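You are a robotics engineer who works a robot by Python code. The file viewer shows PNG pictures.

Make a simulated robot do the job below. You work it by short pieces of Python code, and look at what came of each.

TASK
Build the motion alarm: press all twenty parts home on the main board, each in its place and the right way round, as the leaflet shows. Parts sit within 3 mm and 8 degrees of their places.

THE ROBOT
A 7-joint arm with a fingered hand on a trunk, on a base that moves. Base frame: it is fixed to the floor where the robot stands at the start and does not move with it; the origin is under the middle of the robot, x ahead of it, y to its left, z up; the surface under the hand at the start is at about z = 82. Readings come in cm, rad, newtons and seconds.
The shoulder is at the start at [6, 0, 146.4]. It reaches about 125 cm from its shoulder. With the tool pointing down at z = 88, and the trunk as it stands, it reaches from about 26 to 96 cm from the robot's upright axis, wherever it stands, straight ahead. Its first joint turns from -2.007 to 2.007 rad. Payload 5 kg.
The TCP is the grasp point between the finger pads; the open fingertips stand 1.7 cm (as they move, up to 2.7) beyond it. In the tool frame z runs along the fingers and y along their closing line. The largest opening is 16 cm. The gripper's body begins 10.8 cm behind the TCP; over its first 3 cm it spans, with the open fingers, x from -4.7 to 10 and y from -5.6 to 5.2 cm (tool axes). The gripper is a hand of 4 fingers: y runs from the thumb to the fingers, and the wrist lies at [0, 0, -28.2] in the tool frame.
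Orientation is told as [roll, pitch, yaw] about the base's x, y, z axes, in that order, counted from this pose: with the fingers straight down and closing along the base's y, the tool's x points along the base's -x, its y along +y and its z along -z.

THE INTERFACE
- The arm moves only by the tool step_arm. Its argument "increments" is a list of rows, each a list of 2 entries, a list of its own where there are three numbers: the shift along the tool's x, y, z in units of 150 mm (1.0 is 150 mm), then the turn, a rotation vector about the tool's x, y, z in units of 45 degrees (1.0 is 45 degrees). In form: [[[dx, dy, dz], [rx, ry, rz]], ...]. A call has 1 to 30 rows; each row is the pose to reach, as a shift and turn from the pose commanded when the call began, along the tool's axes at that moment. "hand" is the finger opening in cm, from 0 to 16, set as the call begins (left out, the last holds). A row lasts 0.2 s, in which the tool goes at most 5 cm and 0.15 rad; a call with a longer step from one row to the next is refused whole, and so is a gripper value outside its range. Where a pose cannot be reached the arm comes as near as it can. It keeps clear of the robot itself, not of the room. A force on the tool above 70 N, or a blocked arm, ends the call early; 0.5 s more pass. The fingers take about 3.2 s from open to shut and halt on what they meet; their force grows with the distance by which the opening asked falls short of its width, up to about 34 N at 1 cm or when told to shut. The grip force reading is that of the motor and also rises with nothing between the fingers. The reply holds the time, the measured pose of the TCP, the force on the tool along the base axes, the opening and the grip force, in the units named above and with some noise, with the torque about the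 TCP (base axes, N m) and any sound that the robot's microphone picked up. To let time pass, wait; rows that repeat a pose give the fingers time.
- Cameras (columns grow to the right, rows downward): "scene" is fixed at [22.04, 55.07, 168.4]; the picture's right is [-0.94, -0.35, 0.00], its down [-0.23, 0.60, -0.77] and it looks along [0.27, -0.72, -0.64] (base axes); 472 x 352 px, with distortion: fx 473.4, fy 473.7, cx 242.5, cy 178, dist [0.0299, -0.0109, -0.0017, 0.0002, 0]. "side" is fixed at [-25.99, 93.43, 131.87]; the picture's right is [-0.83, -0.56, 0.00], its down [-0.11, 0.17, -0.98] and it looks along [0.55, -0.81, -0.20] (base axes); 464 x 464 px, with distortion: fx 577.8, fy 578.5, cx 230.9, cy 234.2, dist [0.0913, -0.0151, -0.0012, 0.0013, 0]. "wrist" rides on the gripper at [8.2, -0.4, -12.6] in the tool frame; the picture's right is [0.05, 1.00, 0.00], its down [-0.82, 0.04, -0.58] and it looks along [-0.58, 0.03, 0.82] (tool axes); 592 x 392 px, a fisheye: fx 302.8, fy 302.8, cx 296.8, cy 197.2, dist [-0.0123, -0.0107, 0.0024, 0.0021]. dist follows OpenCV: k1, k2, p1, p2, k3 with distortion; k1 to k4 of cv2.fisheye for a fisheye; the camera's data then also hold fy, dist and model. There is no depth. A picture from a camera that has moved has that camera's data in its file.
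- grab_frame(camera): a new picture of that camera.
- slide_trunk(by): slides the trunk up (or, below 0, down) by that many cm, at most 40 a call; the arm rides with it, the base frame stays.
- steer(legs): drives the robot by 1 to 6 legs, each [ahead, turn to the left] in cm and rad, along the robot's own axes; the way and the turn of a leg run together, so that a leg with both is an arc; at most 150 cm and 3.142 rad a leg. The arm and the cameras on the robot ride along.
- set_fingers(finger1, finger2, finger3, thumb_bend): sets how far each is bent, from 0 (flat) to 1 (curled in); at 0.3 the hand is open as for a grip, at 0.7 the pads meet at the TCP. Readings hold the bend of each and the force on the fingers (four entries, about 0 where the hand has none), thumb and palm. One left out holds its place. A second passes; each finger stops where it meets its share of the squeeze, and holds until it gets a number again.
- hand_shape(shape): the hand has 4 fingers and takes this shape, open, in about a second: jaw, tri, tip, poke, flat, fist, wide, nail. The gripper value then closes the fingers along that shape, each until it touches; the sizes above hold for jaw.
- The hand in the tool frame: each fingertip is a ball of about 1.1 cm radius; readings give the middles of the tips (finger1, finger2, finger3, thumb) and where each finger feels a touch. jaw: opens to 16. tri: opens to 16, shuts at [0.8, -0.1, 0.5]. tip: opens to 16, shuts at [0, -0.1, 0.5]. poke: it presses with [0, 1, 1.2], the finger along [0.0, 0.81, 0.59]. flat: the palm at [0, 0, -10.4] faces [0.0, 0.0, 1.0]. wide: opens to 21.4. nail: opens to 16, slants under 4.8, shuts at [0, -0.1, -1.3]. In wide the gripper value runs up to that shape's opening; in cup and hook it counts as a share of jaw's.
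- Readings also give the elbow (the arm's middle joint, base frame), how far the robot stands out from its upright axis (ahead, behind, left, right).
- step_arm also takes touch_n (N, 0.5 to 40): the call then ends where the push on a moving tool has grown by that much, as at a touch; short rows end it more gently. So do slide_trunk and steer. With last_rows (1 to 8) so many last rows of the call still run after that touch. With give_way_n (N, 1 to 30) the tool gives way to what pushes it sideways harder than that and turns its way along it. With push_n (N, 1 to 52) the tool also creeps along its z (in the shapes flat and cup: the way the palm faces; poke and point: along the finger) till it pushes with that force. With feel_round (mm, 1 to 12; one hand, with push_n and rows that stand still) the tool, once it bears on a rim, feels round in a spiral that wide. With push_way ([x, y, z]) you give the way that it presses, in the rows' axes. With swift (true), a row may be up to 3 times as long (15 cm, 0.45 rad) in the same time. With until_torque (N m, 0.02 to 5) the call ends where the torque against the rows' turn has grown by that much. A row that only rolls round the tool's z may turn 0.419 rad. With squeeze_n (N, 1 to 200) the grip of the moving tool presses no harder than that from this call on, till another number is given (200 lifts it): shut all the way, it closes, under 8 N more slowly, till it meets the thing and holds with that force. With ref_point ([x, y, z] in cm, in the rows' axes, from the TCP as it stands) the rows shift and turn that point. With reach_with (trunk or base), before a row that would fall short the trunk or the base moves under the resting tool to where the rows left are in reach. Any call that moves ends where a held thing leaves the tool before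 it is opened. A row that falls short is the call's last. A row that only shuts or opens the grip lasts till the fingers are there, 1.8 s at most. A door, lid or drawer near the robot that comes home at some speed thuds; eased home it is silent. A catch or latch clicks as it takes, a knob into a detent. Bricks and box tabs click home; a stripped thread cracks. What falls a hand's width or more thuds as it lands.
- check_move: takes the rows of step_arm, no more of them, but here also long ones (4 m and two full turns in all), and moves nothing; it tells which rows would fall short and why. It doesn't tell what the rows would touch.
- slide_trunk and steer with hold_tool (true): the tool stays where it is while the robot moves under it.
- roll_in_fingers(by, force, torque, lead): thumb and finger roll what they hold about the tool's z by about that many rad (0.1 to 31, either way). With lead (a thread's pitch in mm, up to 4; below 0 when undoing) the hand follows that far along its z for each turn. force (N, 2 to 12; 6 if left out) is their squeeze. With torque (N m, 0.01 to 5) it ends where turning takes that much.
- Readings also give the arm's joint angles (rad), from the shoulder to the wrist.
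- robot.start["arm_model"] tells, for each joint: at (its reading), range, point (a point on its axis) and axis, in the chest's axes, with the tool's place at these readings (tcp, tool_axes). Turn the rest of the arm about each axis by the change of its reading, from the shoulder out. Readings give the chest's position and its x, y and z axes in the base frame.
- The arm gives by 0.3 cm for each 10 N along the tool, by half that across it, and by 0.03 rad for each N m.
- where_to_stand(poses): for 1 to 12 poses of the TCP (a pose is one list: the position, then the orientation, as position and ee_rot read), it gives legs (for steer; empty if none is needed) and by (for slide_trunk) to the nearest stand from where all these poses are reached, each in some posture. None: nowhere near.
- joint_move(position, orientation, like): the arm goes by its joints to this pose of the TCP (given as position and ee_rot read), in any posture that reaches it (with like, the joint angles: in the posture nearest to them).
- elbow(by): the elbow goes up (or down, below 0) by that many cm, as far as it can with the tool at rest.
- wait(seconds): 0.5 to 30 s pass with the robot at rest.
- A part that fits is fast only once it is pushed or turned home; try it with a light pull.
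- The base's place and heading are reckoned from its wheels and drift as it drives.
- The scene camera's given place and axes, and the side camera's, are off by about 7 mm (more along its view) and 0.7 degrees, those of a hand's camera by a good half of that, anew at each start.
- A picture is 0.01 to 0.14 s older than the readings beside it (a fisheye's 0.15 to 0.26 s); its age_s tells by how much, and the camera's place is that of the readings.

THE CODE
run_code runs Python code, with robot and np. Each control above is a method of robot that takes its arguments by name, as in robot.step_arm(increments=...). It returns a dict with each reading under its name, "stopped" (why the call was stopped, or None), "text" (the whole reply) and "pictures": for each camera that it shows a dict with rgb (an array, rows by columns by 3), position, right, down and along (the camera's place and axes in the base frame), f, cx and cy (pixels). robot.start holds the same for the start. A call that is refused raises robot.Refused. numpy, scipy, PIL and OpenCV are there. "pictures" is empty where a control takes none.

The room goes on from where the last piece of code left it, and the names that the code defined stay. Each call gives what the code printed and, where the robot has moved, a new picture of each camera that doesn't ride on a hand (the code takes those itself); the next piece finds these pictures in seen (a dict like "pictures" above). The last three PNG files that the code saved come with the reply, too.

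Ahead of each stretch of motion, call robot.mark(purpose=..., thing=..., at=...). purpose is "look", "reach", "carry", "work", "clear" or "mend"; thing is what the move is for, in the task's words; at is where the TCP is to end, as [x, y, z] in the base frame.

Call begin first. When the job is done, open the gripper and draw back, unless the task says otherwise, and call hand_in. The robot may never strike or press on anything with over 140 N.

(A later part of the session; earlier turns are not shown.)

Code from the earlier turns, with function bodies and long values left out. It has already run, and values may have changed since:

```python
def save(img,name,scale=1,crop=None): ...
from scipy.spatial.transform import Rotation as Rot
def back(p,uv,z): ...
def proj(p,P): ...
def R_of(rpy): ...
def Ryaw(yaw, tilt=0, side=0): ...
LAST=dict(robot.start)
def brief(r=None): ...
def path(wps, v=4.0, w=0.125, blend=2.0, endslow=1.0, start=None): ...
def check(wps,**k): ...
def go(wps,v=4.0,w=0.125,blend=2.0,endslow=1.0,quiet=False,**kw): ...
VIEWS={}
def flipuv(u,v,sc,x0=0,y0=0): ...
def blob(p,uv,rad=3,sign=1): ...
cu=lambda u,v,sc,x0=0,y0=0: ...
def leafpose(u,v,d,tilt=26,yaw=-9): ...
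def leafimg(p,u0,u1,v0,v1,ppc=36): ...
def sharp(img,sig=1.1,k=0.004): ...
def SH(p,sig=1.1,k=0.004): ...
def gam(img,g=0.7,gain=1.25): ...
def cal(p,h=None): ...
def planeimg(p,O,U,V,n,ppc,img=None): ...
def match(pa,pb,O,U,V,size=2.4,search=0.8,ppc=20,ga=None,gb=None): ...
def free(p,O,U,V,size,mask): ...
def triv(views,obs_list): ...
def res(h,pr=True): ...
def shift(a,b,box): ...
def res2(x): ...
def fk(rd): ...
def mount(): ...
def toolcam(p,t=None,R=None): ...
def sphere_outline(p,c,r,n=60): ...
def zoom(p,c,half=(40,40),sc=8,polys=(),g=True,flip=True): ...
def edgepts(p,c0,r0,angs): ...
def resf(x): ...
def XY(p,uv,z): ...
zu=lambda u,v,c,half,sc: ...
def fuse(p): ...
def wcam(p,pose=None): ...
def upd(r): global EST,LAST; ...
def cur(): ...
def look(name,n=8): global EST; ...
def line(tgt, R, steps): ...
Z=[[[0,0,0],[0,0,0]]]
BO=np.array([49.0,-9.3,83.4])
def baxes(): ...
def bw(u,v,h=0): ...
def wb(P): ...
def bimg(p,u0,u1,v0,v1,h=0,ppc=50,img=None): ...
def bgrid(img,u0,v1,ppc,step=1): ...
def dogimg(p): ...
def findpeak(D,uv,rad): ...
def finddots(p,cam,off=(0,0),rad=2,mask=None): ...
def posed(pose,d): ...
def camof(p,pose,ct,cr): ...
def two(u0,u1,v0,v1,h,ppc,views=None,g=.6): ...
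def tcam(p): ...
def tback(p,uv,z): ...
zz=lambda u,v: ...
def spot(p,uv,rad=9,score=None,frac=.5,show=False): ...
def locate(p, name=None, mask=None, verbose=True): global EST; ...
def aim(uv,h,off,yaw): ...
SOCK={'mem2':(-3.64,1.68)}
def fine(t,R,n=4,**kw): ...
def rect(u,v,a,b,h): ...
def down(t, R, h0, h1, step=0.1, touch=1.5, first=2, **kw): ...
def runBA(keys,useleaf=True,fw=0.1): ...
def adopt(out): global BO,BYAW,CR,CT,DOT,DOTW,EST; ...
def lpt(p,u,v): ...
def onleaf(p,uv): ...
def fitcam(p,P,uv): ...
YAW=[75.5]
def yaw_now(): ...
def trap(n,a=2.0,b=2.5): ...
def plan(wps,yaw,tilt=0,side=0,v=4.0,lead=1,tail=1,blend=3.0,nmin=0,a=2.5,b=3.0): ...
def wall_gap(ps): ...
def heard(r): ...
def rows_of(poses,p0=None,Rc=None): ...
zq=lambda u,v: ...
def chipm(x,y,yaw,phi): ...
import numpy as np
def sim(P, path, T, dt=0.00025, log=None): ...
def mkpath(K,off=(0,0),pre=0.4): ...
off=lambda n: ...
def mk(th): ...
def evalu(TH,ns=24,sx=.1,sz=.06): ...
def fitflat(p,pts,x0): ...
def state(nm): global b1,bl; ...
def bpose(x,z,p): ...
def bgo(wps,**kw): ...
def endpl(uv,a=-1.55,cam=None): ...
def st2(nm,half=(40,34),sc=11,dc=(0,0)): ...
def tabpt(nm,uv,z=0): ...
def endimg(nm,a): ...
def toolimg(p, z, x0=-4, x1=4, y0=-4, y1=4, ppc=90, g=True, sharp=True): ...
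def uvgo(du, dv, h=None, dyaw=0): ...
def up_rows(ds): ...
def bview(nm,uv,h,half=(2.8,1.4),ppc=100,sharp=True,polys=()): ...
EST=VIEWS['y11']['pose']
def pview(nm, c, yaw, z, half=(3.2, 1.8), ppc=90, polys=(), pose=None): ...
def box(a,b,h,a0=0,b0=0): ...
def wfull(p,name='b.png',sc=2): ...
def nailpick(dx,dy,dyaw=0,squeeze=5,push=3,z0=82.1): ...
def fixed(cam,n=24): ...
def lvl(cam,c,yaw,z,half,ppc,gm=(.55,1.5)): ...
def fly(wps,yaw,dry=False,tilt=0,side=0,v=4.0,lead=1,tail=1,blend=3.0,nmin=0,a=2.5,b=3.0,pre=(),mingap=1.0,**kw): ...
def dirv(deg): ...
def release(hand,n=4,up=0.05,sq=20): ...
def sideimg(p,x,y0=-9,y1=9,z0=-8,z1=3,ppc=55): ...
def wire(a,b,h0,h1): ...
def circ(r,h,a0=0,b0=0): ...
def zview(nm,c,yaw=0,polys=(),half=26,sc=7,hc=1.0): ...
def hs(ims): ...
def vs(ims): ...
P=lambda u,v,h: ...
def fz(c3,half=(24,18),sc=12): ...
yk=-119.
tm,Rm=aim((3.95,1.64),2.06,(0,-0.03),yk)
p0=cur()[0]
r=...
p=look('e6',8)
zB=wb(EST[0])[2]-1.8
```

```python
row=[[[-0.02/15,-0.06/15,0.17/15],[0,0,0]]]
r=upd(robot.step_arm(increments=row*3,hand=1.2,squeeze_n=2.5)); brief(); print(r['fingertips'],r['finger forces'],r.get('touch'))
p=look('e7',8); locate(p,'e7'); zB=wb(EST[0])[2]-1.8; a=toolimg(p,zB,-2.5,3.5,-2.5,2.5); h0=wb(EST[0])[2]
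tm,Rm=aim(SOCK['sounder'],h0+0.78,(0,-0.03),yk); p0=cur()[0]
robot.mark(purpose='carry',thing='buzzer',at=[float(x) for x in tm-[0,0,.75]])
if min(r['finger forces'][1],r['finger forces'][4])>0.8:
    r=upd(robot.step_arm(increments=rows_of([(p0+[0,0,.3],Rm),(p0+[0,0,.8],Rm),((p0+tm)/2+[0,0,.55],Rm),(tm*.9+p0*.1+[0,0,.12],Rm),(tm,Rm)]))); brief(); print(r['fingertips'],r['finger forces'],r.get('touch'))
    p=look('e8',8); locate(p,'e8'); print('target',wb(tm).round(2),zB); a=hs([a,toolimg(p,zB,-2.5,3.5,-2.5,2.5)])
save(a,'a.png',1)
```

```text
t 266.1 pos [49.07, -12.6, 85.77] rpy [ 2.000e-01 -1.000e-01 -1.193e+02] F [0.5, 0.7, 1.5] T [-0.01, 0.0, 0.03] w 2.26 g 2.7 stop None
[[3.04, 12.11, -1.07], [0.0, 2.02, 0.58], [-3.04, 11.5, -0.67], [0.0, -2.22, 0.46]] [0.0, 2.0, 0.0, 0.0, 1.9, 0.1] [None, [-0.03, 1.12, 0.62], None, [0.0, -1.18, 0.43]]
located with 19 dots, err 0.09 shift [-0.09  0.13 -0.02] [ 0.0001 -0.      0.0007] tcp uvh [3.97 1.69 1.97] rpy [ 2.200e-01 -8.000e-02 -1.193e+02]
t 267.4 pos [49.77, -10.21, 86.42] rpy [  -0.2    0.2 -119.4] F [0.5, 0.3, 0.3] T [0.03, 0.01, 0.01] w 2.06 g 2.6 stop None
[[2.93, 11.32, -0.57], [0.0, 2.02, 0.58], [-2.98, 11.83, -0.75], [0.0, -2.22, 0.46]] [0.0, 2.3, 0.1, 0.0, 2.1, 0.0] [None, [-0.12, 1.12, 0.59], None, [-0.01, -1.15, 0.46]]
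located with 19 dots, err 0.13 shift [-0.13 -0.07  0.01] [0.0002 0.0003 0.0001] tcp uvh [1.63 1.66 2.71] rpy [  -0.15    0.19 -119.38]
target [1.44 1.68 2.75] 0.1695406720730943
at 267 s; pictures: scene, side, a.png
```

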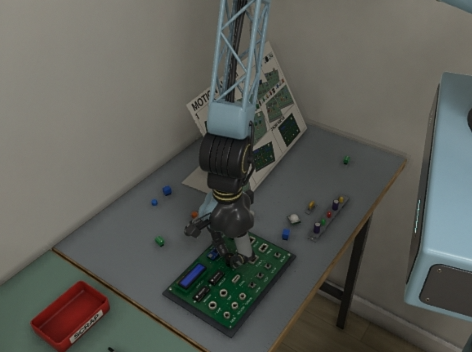

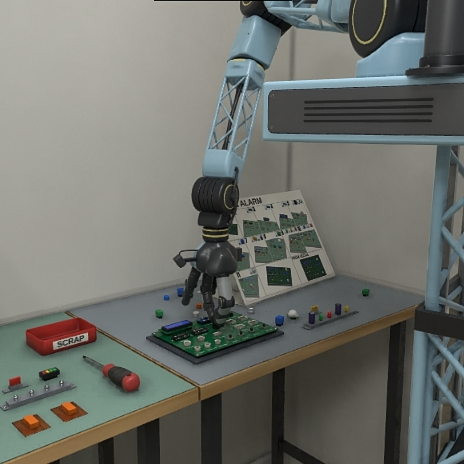

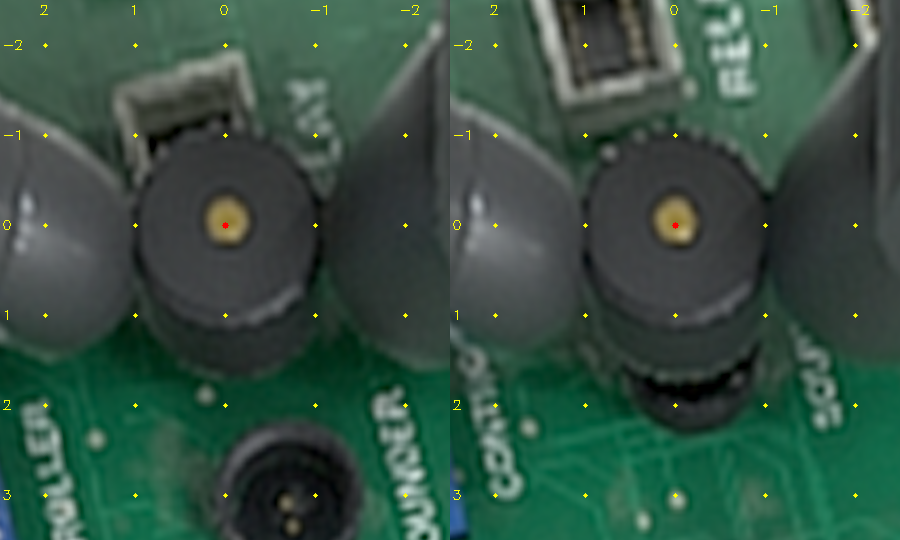

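```python
robot.mark(purpose='work',thing='buzzer',at=[float(x) for x in bw(1.44,1.66,1.95).reshape(3)])
t=uvgo(-0.17,0.0); R=Ryaw(yaw_now())
r=down(t,R,t[2]-0.05,t[2]-1.0,step=0.12,touch=3.0,first=2); heard(r)
p=look('e9',8); locate(p,'e9'); save(hs([toolimg(VIEWS['e8'],zB,-2.5,3.5,-2.5,2.5),toolimg(p,zB,-2.5,3.5,-2.5,2.5)]),'a.png',1)
```

```text
t 269.5 pos [49.9, -9.97, 85.66] rpy [   0.2   -0.2 -119.5] F [-0.1, -1.6, 1.9] T [0.01, 0.03, -0.01] w 2.06 g 2.6 stop None
[0.1, 2.3, 0.0, 0.0, 2.3, 0.0] [None, [-0.17, 1.14, 0.66], None, [0.03, -1.06, 0.33]] ["joints allow a turn about the tool's z of: [3.665, -5.061]", 'trunk travel left (down, up): [-82.7, 16.3]', 'heard: snap']
>>> heard: snap
located with 18 dots, err 0.1 shift [-0.15  0.13  0.1 ] [ 0.0021 -0.001   0.0012] tcp uvh [1.26 1.66 2.01] rpy [ 1.4000e-01 -5.0000e-02 -1.1934e+02]
at 269 s; pictures: scene, side, a.png
```

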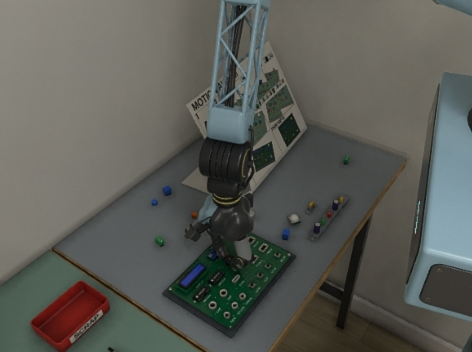

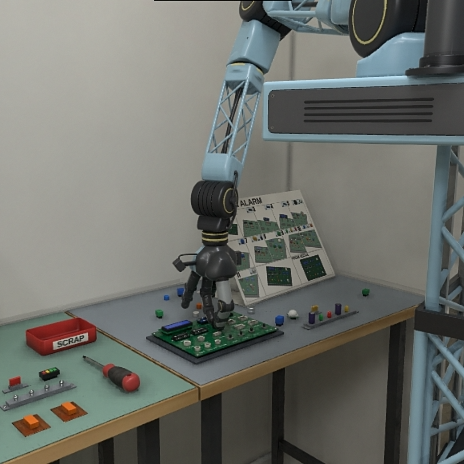

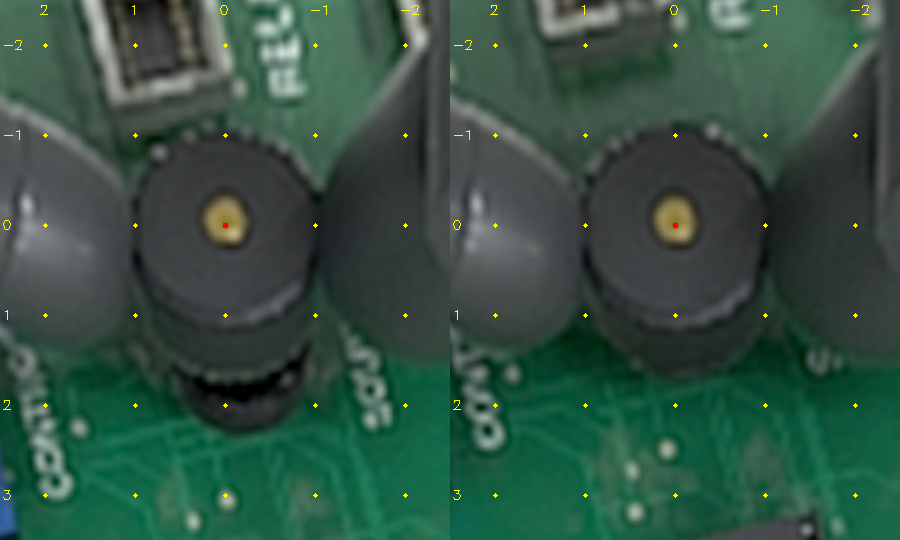

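```python
OFF=np.array([0.11,-0.06,-0.02]); BO=BO+OFF
for k,q in VIEWS.items():
    if 'pose0' in q: q['pose']=(q['pose'][0]+OFF,q['pose'][1])
EST=VIEWS['e9']['pose']
TGT=None
def act(): return EST if EST is not None else (np.array(LAST['position'],float),R_of(LAST['ee_rot']))
def cur():
    p,R=act()
    if TGT is None: return p,R
    g=0.55; return p+g*(TGT[0]-p),Rot.from_rotvec(g*Rot.from_matrix(TGT[1]@R.T).as_rotvec()).as_matrix()@R
if '_step' not in globals(): _step=robot.step_arm
def step(rows,base=None,**kw):
    global TGT
    b=base or cur(); r=upd(_step(increments=rows,**kw)); d,w=rows[-1]
    TGT=None if (r['stopped'] or 'push_n' in kw) else (b[0]+b[1]@(np.array(d)*15),b[1]@Rot.from_rotvec(np.array(w)*np.pi/4).as_matrix())
    heard(r); return r
def move(ps,**kw):
    base=cur()
    while ps:
        ch,ps=ps[:30],ps[30:]; r=step(rows_of(ch,*base),base,**kw); base=ch[-1]
        if r['stopped']: break
    brief(); return r
def fly(wps,yaw,dry=False,tilt=0,side=0,v=4.0,lead=1,tail=1,blend=3.0,nmin=0,a=2.5,b=3.0,pre=(),mingap=1.0,**kw):
    YAW[0]=yaw_now()
    ps=plan(wps,yaw,tilt,side,v,lead,tail,blend,nmin,a,b); p0=cur()
    if len(pre): ps=[(p0[0]+[0,0,d],p0[1]) for d in pre]+[(x+[0,0,max(0,p0[0][2]+pre[-1]-x[2])*(i<3)],R_) for i,(x,R_) in enumerate(ps)]
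    gaps=wall_gap(ps)
    ck=robot.check_move(increments=rows_of([ps[i] for i in np.unique(np.linspace(0,len(ps)-1,min(30,len(ps))).round().astype(int))]))['text']
    print(len(ps),'rows; gaps',gaps,'|',ck.split('\n')[0])
    if dry: return ps
    if 'every row is in reach' not in ck: raise Exception(ck)
    if gaps.min()<mingap: raise Exception('gap')
    r=move(ps,**kw); YAW[0]=yaw if not r['stopped'] else YAW[0]; return r
def fine(t,R,n=4,**kw):
    p0,Rc=cur(); rv=Rot.from_matrix(R@Rc.T).as_rotvec(); f=np.arange(1,n+1)/n; f=1-(1-f)**1.6
    return move([(p0+(t-p0)*x,Rot.from_rotvec(rv*x).as_matrix()@Rc) for x in f],**kw)
def down(t,R,h0,h1,stp=0.1,touch=1.5,first=2,**kw):
    p0,Rc=cur(); rv=Rot.from_matrix(R@Rc.T).as_rotvec(); ps=[]
    for i in range(first):
        x=1-(1-(i+1)/first)**1.5; ps.append((p0+(np.r_[t[:2],h0]-p0)*x,Rot.from_rotvec(rv*x).as_matrix()@Rc))
    for z in np.arange(h0-stp,h1-1e-6,-stp): ps.append((np.r_[t[:2],z],R))
    r=move(ps[:30],touch_n=touch,**kw); print(r['finger forces'],r.get('touch')); return r
def fing(r=None):
    r=r or LAST; print(r['fingertips'],r['finger forces'],r.get('touch'))
def release(hand,n=3,up=0.03,sq=20):
    r=step(up_rows([up]*n),hand=hand,squeeze_n=sq); brief(); fing(); return r
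pp=np.array([40.,-29.5])
save(vs([hs([pview('e0',pp,0,82.75,(2.6,2.6),80),pview('b5',pp,0,82.75,(2.6,2.6),80),pview('c1_jaw',pp,0,82.75,(2.6,2.6),80)]),hs([bview(n,SOCK['motion'],h,(1.5,1.3),100) for n in('board1','e0') for h in(0,.55)])]),'a.png',1)
save(hs([zview(n,pp,0,[],half=24,sc=9) for n in('e0','b5','c1_jaw')]),'b.png',1)
```

```text
at 269 s; pictures: a.png, b.png
```

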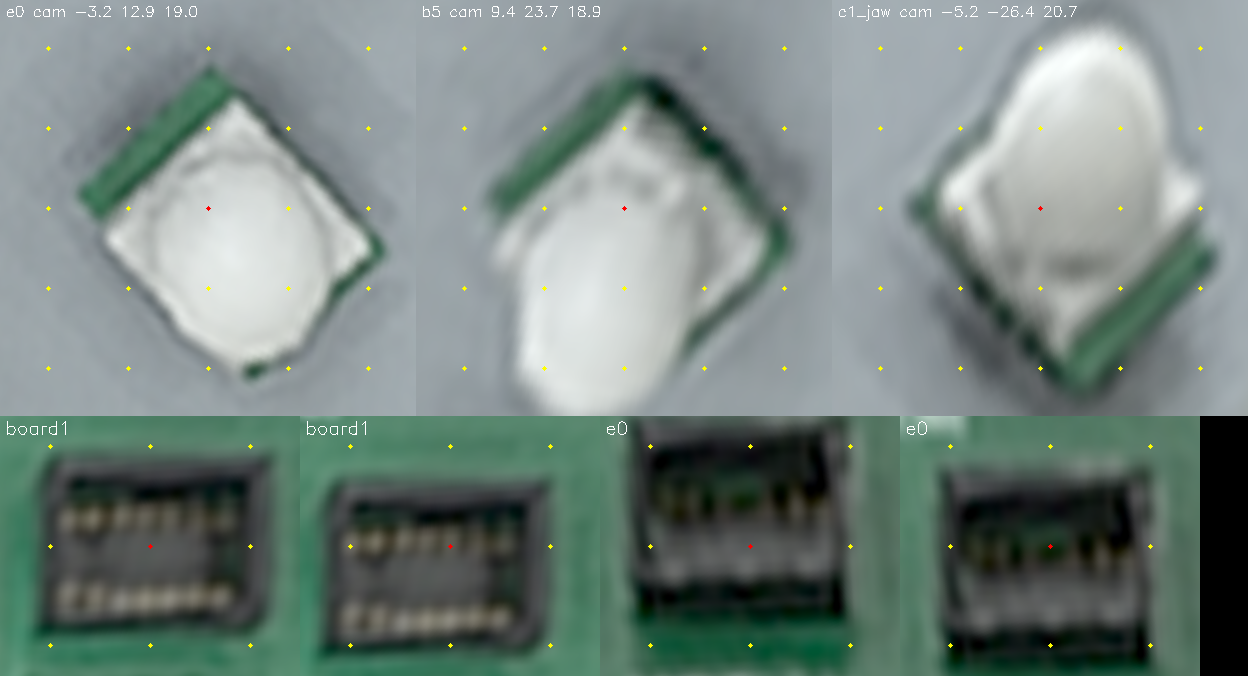

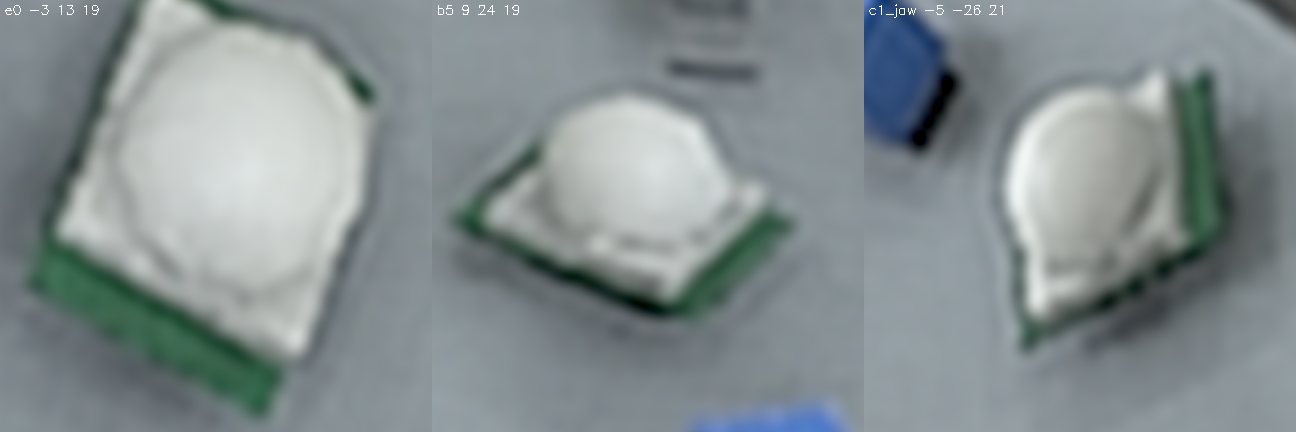

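```python
robot.mark(purpose='clear',thing='buzzer',at=[float(x) for x in cur()[0]+[0,0,3]])
r=release(2.8,2); assert max(r['finger forces'])<0.6
pp=np.array([40.3,-29.68]); yk=-136.; R=Ryaw(yk); tpre=np.r_[pp,84.8]-R@np.array([0,-0.2,0]); p0=cur()[0]
robot.mark(purpose='reach',thing='motion sensor (white dome)',at=[float(tpre[0]),float(tpre[1]),82.3])
fly([p0+[0,0,2.6],p0+[-1.5,-3.,4.0]],-122,blend=2,a=1.5,b=1.5,lead=2,tail=0)
upd(robot.hand_shape(shape='nail'))
fly([np.r_[tpre[:2]+[0.6,1.2],89.0],tpre],yk,blend=2.5,nmin=14,hand=4.1)
p=look('p0',8); print(LAST['fingertips'])
save(toolimg(p,EST[0][2]-82.75,-3,3,-3.5,3.5),'a.png',1); wfull(p)
```

```text
t 271.1 pos [49.73, -9.87, 85.57] rpy [ 2.000e-01 -1.000e-01 -1.192e+02] F [-0.5, -0.5, -0.4] T [0.03, -0.01, 0.01] w 2.72 g 0.1 stop None
[[2.98, 12.09, -1.23], [0.02, 2.37, 0.62], [-2.99, 12.32, -1.42], [-0.08, -2.61, 0.31]] [0.0, 0.0, 0.1, 0.0, 0.1, 0.0] None
4 rows; gaps [24.7 51.7 99. ] | every row is in reach
t 272.3 pos [48.34, -12.93, 89.77] rpy [-1.000e-01 -2.000e-01 -1.218e+02] F [0.6, 0.8, -0.2] T [-0.02, 0.04, 0.02] w 2.72 g 0.1 stop None
14 rows; gaps [25.5 30.9  2.8] | every row is in reach
t 276.5 pos [40.36, -29.81, 84.55] rpy [  -0.2   -0.2 -135.9] F [-0.1, 0.4, 0.1] T [0.02, -0.01, -0.04] w 4.46 g 0.0 stop None
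[[3.0, 12.12, -1.13], [-0.04, 3.06, -1.16], [-3.05, 12.27, -1.3], [0.06, -3.44, -1.3]]
at 277 s; pictures: scene, side, a.png, b.png
```

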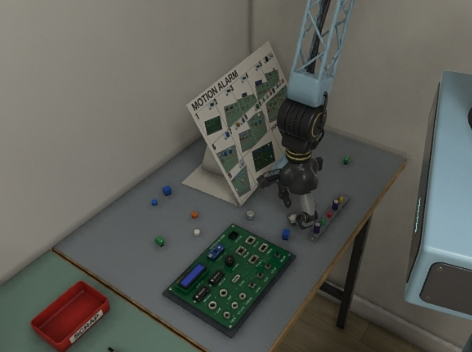

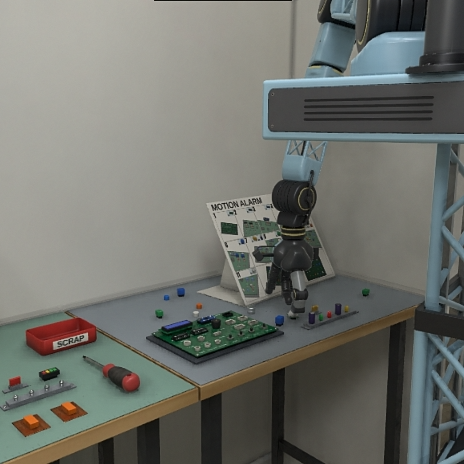

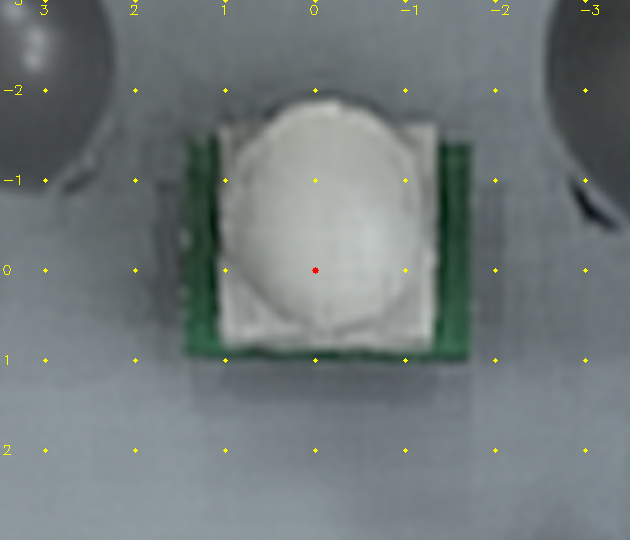

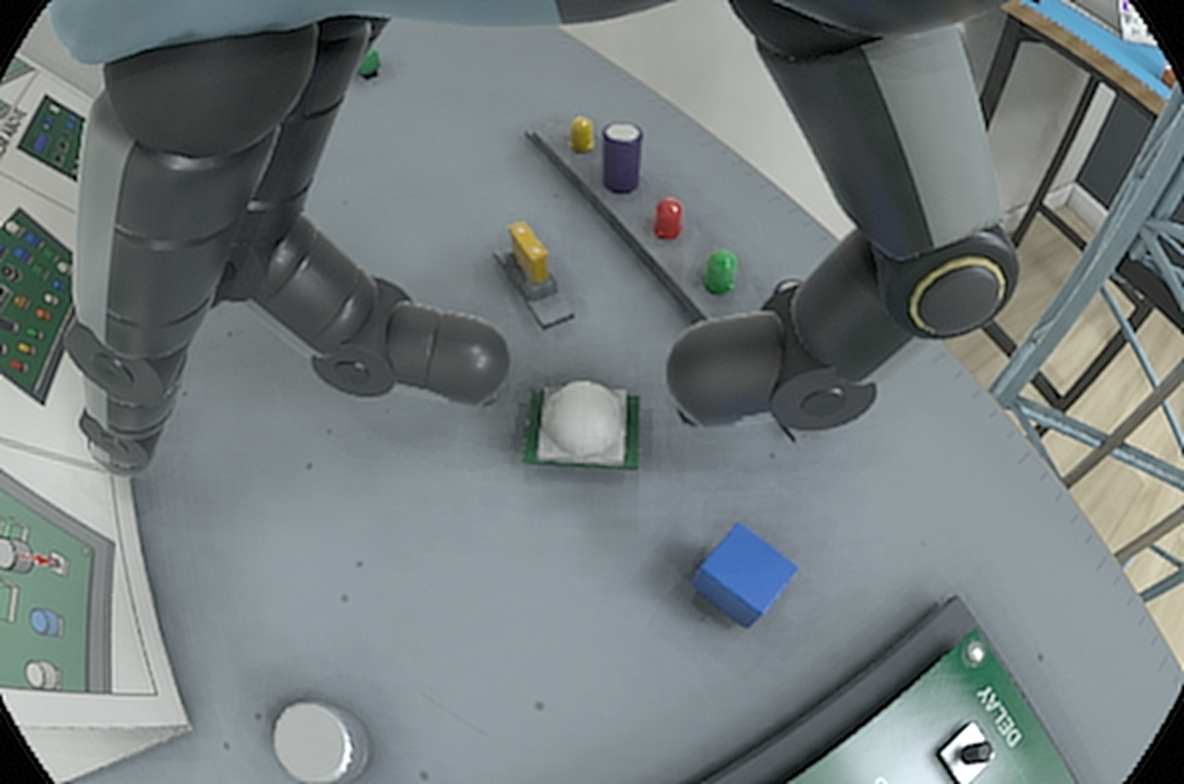

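```python
t=EST[0]+EST[1]@np.array([-0.25,0.03,0]); t[2]=82.25
fine(t,Ryaw(yaw_now()-0.2),n=4); fing()
p=look('p1',8); save(toolimg(p,EST[0][2]-82.75,-3,3,-3.5,3.5),'a.png',1)
```

```text
t 277.7 pos [40.34, -29.99, 82.09] rpy [-2.000e-01 -1.000e-01 -1.362e+02] F [-0.3, -0.1, -0.2] T [-0.01, 0.01, 0.0] w 4.05 g 0.0 stop None
[[2.99, 12.44, -1.5], [0.0, 3.08, -1.1], [-3.05, 12.27, -1.3], [0.02, -3.41, -1.41]] [0.1, 0.0, 0.1, 0.0, 0.0, 0.1] None
at 278 s; pictures: scene, side, a.png
```

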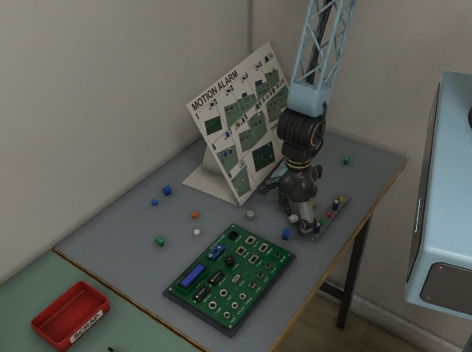

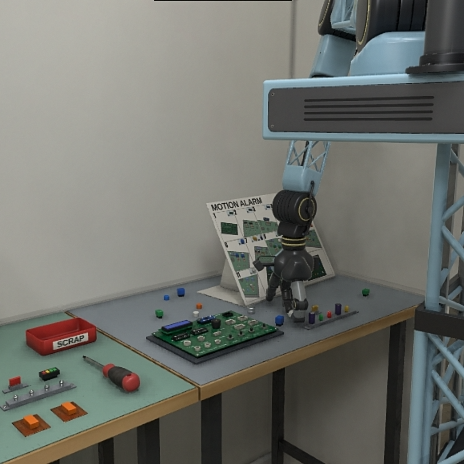

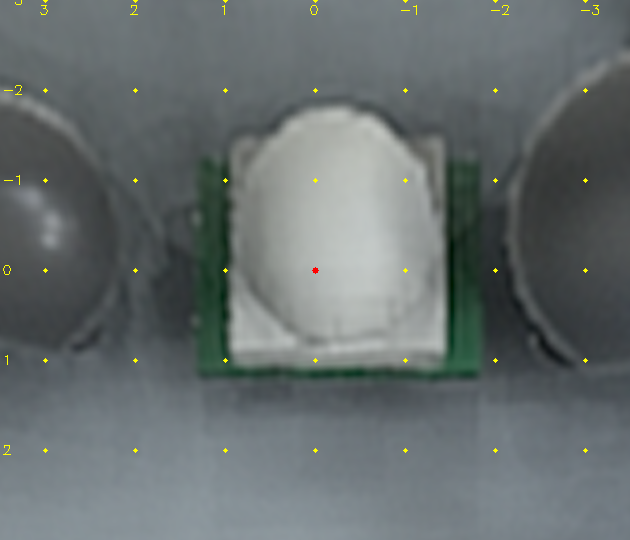

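```python
row=[[[-0.03/15,-0.04/15,-0.04/15],[0,0,0]]]
r=step(row*8,hand=0,squeeze_n=5); brief(); fing()
p=look('p2',8); a=toolimg(p,-0.45,-2.5,2.5,-2.5,2.5)
tm,Rm=aim(SOCK['motion'],0.4,(0,-0.2),-194.44)
robot.mark(purpose='carry',thing='motion sensor (white dome)',at=[float(x) for x in tm])
r=step(up_rows((0.2,0.5,0.9,1.2))); brief(); fing()
p=look('p3',8); save(hs([a,toolimg(p,-0.45,-2.5,2.5,-2.5,2.5)]),'a.png',1)
save(vs([hs([bview(n,SOCK['motion'],h,(1.5,1.3),100) for n in('board1','e0','b5','x3')]) for h in(0,.55)]),'b.png',1)
```

```text
t 280.6 pos [40.55, -30.23, 82.6] rpy [   0.8   -0.2 -136.3] F [1.0, -1.7, 8.1] T [-0.32, -0.37, -0.04] w 1.71 g 5.2 stop None
[[2.95, 10.75, -0.24], [-0.05, 1.74, -1.2], [-3.03, 10.85, -0.19], [0.06, -2.26, -1.48]] [2.9, 5.6, 1.9, 0.0, 5.2, 0.1] [[3.06, 10.67, 0.77], [0.0, 1.18, -0.21], [-2.92, 10.78, 0.7], [0.05, -1.72, -0.62]]
t 281.9 pos [40.35, -30.1, 83.5] rpy [-1.000e-01 -1.000e-01 -1.362e+02] F [0.1, 0.2, 0.1] T [-0.03, -0.02, 0.0] w 1.59 g 4.9 stop None
[[3.05, 9.99, 0.24], [-0.05, 1.74, -1.2], [-2.97, 10.14, 0.13], [-0.05, -2.29, -1.42]] [0.1, 6.8, 0.0, 0.1, 4.2, 0.0] [None, [0.01, 1.1, -0.28], None, [-0.01, -1.62, -0.92]]
at 282 s; pictures: scene, side, a.png, b.png
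```

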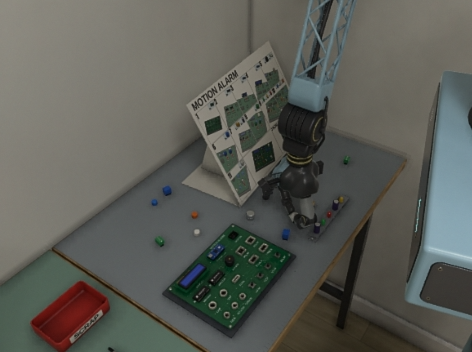

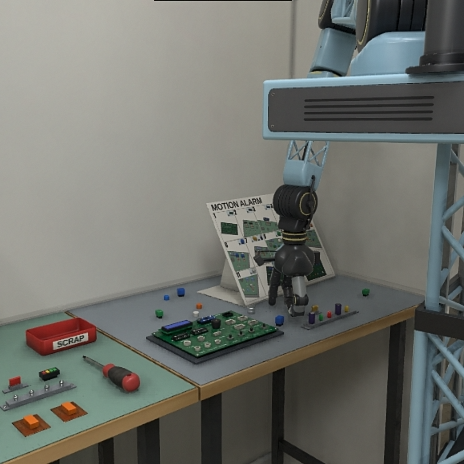

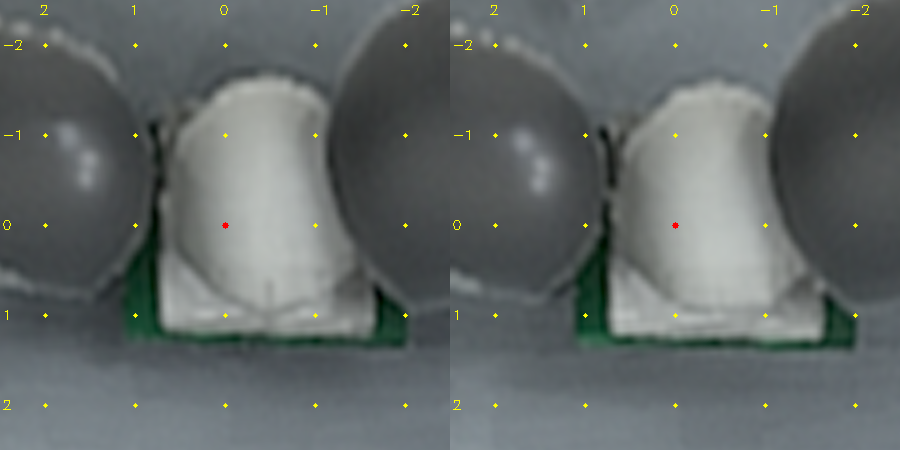

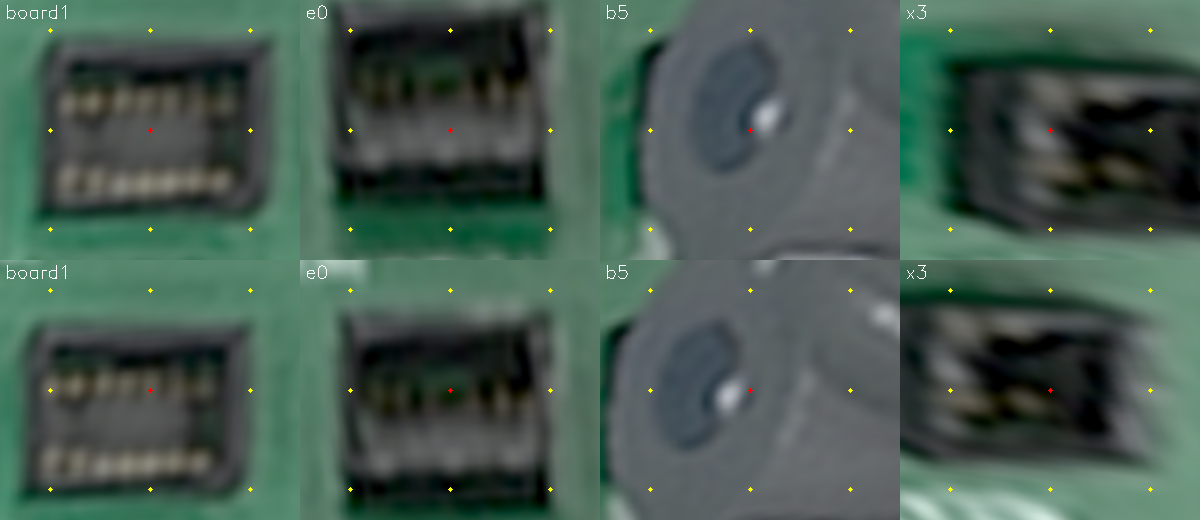

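```python
SOCK['motion']=(8.76,5.98)
kn=back(wcam(VIEWS['p0']),[flipuv(312,742,2)],83.6)[0]; kb=back(wcam(VIEWS['b5']),[flipuv(461,236,2)],83.6)[0]; print('knob',kn,kb,wb(kn))
tm,Rm=aim(SOCK['motion'],1.5,(-0.04,-0.42),-195.0); p0=cur()[0]
for x in(3,-3): print('idle',(tm+Rm@[x,10,0]).round(1))
fly([np.r_[p0[:2]+[0.3,0.3],86.6],np.r_[tm[:2]+[-0.5,-0.5],86.6],tm],-195.0,blend=1.8,v=3.2,lead=2,squeeze_n=4)
fing(); p=look('p4',8); locate(p,'p4'); print('target',wb(tm).round(2)); save(hs([toolimg(VIEWS['p3'],-0.45,-2.5,3.5,-2.5,2.5),toolimg(p,-0.45,-2.5,3.5,-2.5,2.5)]),'a.png',1)
```

```text
knob [ 50.87833313 -27.44901419  83.6       ] [ 50.87398099 -27.08940943  83.6       ] [17.89776949  7.04608311 -0.15573468]
idle [ 52.4 -29.2  85.3]
idle [ 46.6 -27.6  85.3]
12 rows; gaps [23.7 30.6  2.5] | every row is in reach
t 284.7 pos [52.05, -18.46, 85.25] rpy [ -0.3   0.2 165.1] F [-0.5, 0.1, -1.1] T [-0.05, 0.03, -0.01] w 1.56 g 4.1 stop None
[[2.98, 10.5, -0.06], [0.09, 1.71, -1.13], [-2.98, 10.43, 0.06], [-0.05, -2.29, -1.42]] [0.0, 7.6, 0.0, 0.1, 4.5, 0.1] [None, [0.01, 1.08, -0.3], None, [0.13, -1.6, -0.73]]
located with 13 dots, err 0.18 shift [-0.04  0.14  0.06] [ 0.0024 -0.0008 -0.0006] tcp uvh [8.9  5.74 1.56] rpy [-4.2000e-01  1.4000e-01  1.6504e+02]
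target [9.18 6.02 1.5 ]
at 285 s; pictures: scene, side, a.png
```

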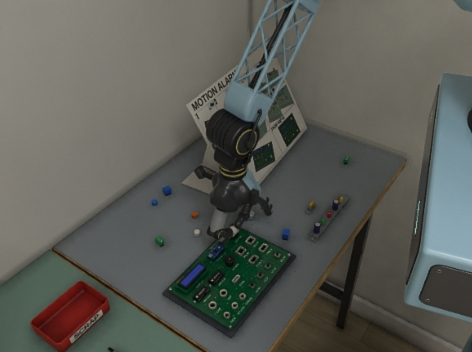

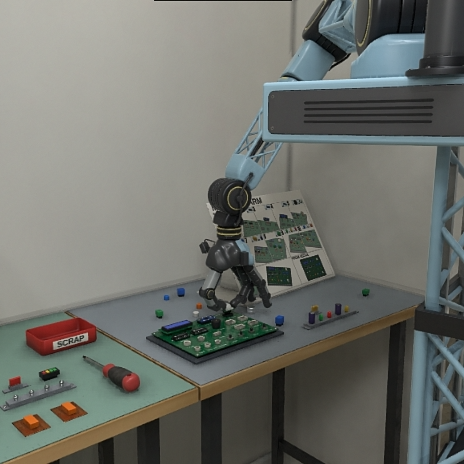

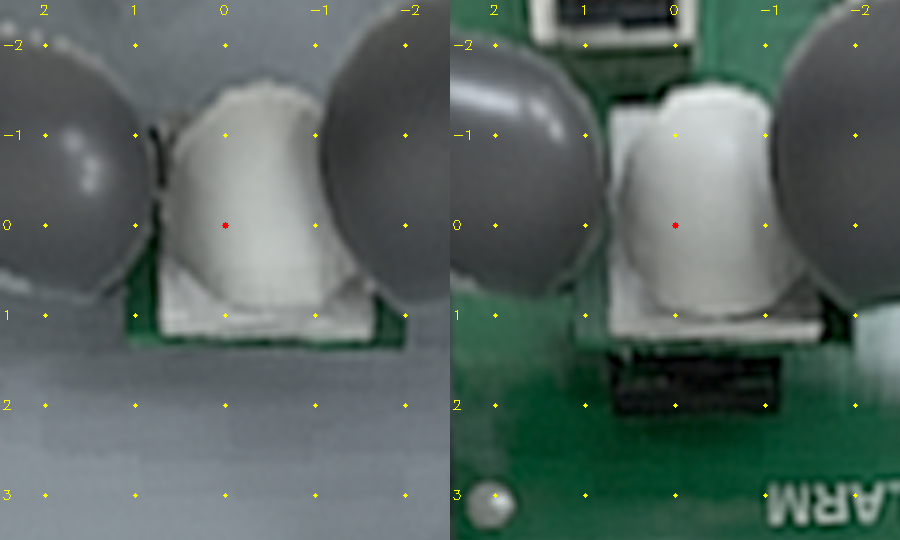

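```python
tm,Rm=aim((8.77,5.97),1.35,(-0.04,-0.42),-195.0)
fine(tm,Rm,n=2); p=look('p5',8); locate(p,'p5'); print('target',wb(tm).round(2)); save(hs([toolimg(VIEWS['p4'],-0.45,-2.5,3.5,-2.5,2.5),toolimg(p,-0.45,-2.5,3.5,-2.5,2.5)]),'a.png',1)
```

```text
t 285.5 pos [52.06, -18.89, 85.12] rpy [-1.000e-01 -2.000e-01  1.653e+02] F [-0.5, 0.3, -0.1] T [0.0, -0.03, 0.02] w 1.56 g 3.7 stop None
located with 12 dots, err 0.21 shift [ 0.06  0.34 -0.13] [-0.0001 -0.0002 -0.0007] tcp uvh [8.97 5.86 1.33] rpy [-5.0000e-02 -1.9000e-01  1.6518e+02]
target [9.19 6.01 1.35]
at 285 s; pictures: scene, side, a.png
```

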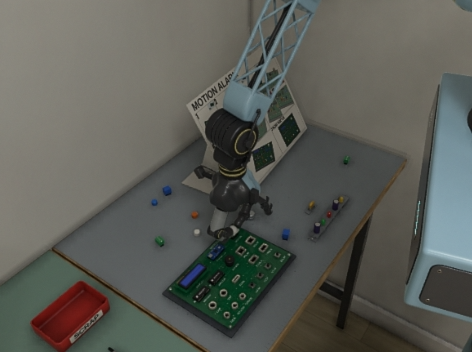

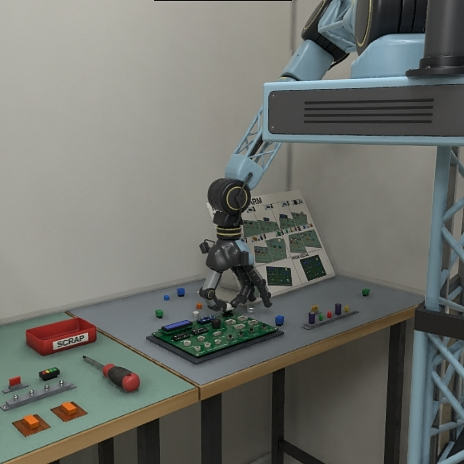

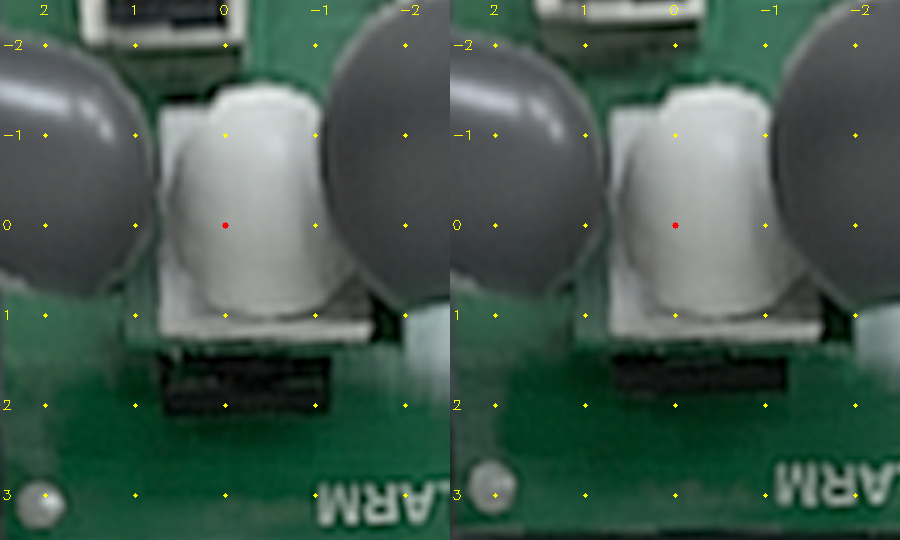

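```python
print(VIEWS['p5']['age_s'],VIEWS['p4']['age_s'])
r=upd(robot.wait(seconds=0.5)); brief()
p=look('p6',8); locate(p,'p6'); print('target',wb(tm).round(2),'TGT',wb(TGT[0]).round(2),p['age_s'])
```

```text
0.209 0.188
t 286.0 pos [52.08, -18.88, 85.1] rpy [-1.000e-01 -2.000e-01  1.653e+02] F [0.1, 0.0, 0.7] T [0.01, 0.0, 0.0] w 1.56 g 4.4 stop None
located with 12 dots, err 0.18 shift [ 0.05  0.21 -0.06] [ 0.0005 -0.0007 -0.0006] tcp uvh [9.08 5.9  1.39] rpy [-8.0000e-02 -1.8000e-01  1.6517e+02]
target [9.19 6.01 1.35] TGT [9.19 6.01 1.35] 0.188
at 286 s; pictures: scene, side
```

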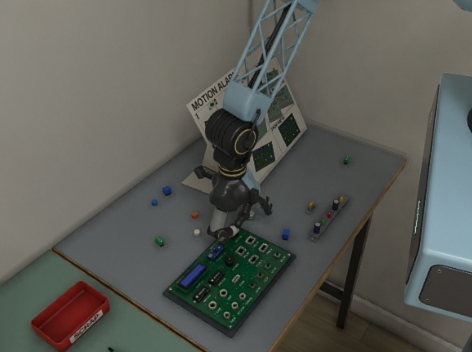

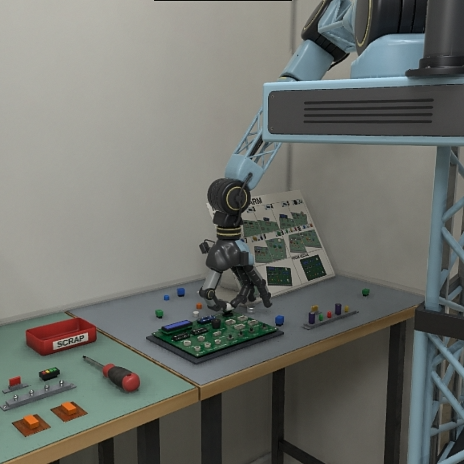

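```python
def cur():
    p,R=act()
    if TGT is None: return p,R
    g=0.35; return p+g*(TGT[0]-p),Rot.from_rotvec(g*Rot.from_matrix(TGT[1]@R.T).as_rotvec()).as_matrix()@R
robot.mark(purpose='work',thing='motion sensor (white dome)',at=[float(x) for x in tm-[0,0,.8]])
r=down(tm,Rm,tm[2]-0.05,tm[2]-1.05,stp=0.11,touch=4,first=2)
p=look('p7',8); locate(p,'p7'); save(hs([toolimg(VIEWS['p6'],-0.45,-2.5,3.5,-2.5,2.5),toolimg(p,-0.45,-2.5,3.5,-2.5,2.5)]),'a.png',1)
```

```text
t 288.0 pos [51.99, -18.91, 84.65] rpy [-1.000e-01 -2.000e-01  1.653e+02] F [-2.7, 0.2, 1.9] T [0.03, 0.01, -0.01] w 1.55 g 4.9 stop stopped in row 8: the force on the tool changed by as much as was asked; the commanded pose now lies on the row's line, as far along as the tool got
[0.0, 8.7, 0.0, 0.0, 8.0, 0.1] [None, [0.02, 1.15, -0.31], None, [-0.2, -1.52, -0.62]]
located with 12 dots, err 0.17 shift [-0.03  0.21 -0.06] [ 0.0027 -0.0023 -0.0005] tcp uvh [9.17 5.86 0.88] rpy [-2.5000e-01 -5.0000e-02  1.6521e+02]
at 288 s; pictures: scene, side, a.png
```

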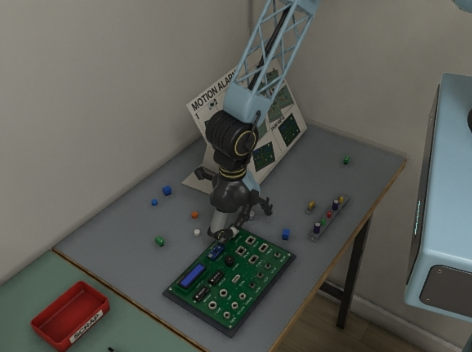

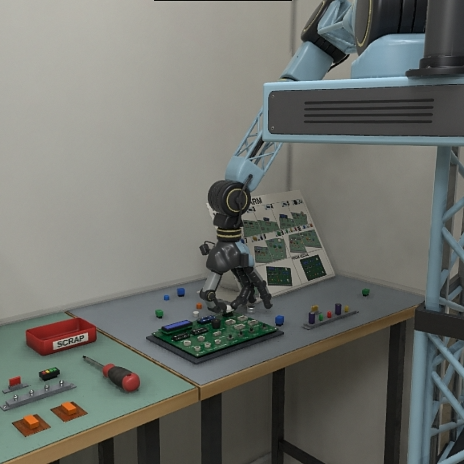

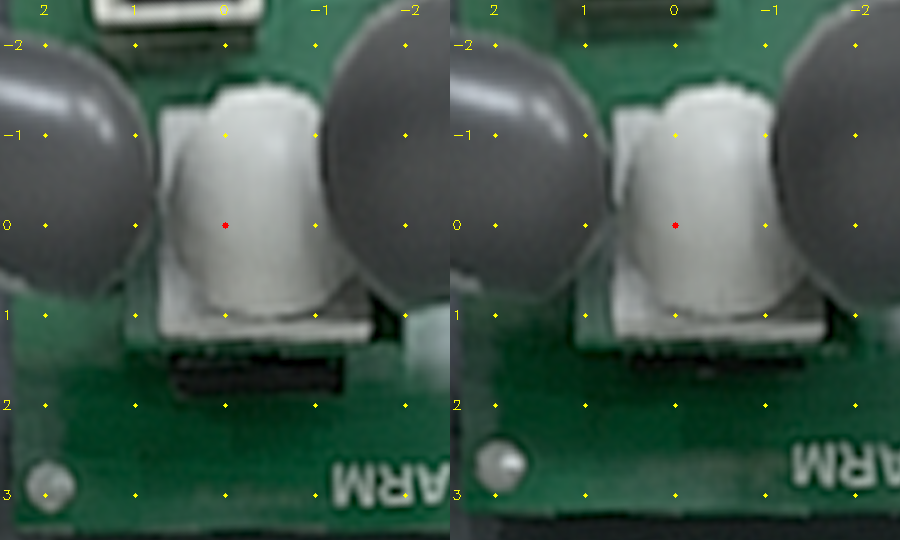

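```python
r=step([[[-d/15,0,0],[0,0,0]] for d in (0.05,0.08,0.08,0.08,0.08)],push_n=6); brief(); fing()
p=look('p8',8); locate(p,'p8'); save(hs([toolimg(VIEWS['p7'],-0.45,-2.5,3.5,-2.5,2.5),toolimg(p,-0.45,-2.5,3.5,-2.5,2.5)]),'a.png',1)
```

```text
t 289.4 pos [52.08, -18.9, 84.51] rpy [-1.000e-01 -2.000e-01  1.653e+02] F [-0.4, 0.0, -0.6] T [0.0, -0.01, 0.0] w 1.54 g 4.0 stop None
[[2.98, 10.5, -0.06], [0.08, 1.58, -1.16], [-3.03, 10.52, -0.08], [-0.05, -2.29, -1.42]] [0.0, 9.7, 0.0, 0.1, 9.0, 0.0] [None, [-0.01, 1.01, -0.34], None, [0.2, -1.54, -0.46]]
located with 13 dots, err 0.15 shift [-0.01  0.16  0.11] [ 0.001  -0.001   0.0002] tcp uvh [9.18 5.89 0.84] rpy [-1.3000e-01 -1.7000e-01  1.6518e+02]
at 289 s; pictures: scene, side, a.png
```

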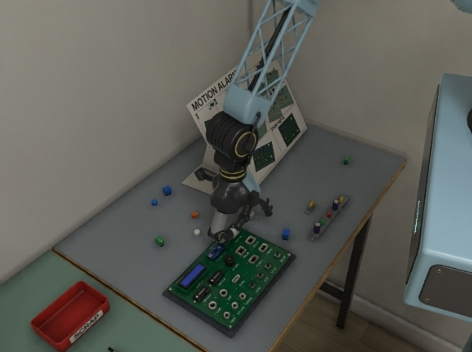

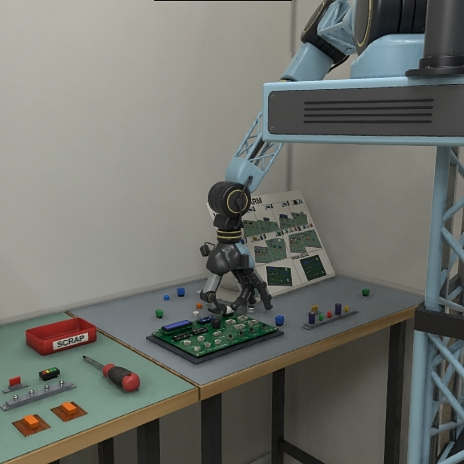

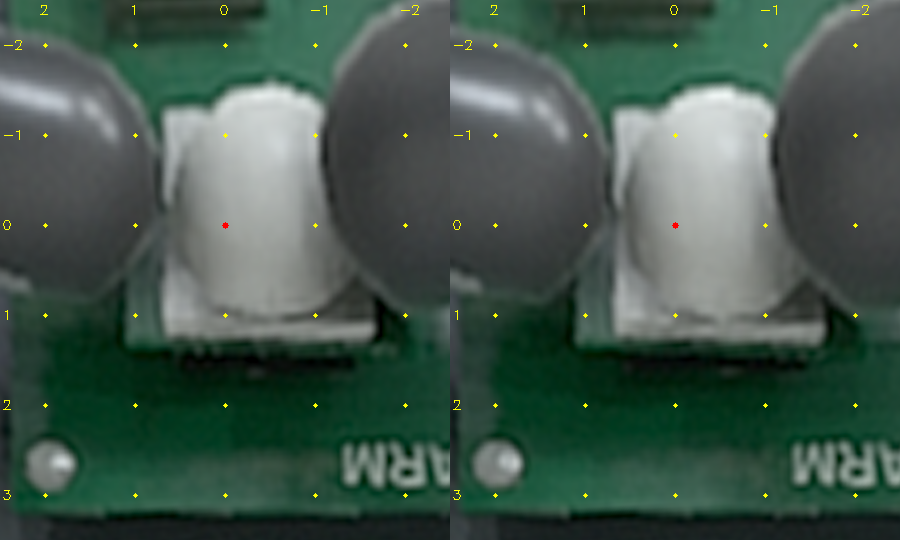

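```python
r=step(Z*4,push_n=6); brief(); fing()
p=look('p9',8); locate(p,'p9'); save(hs([toolimg(VIEWS['p8'],-0.45,-2.5,3.5,-2.5,2.5),toolimg(p,-0.45,-2.5,3.5,-2.5,2.5)]),'a.png',1)
```

```text
>>> heard: snap
t 290.4 pos [52.04, -18.79, 84.26] rpy [ -0.2  -0.2 165.3] F [-3.3, -0.8, 3.9] T [0.08, -0.03, -0.02] w 1.55 g 4.0 stop None
[[2.98, 10.5, -0.06], [0.0, 1.75, -1.14], [-3.03, 10.52, -0.08], [-0.05, -2.29, -1.42]] [0.0, 11.9, 0.0, 0.1, 7.9, 0.0] [None, [0.03, 1.05, -0.23], None, [0.21, -1.49, -0.46]]
located with 12 dots, err 0.16 shift [-0.02  0.16  0.03] [-0.0003 -0.0014 -0.0003] tcp uvh [9.18 5.9  0.49] rpy [-1.500e-01 -1.100e-01  1.652e+02]
at 290 s; pictures: scene, side, a.png
```

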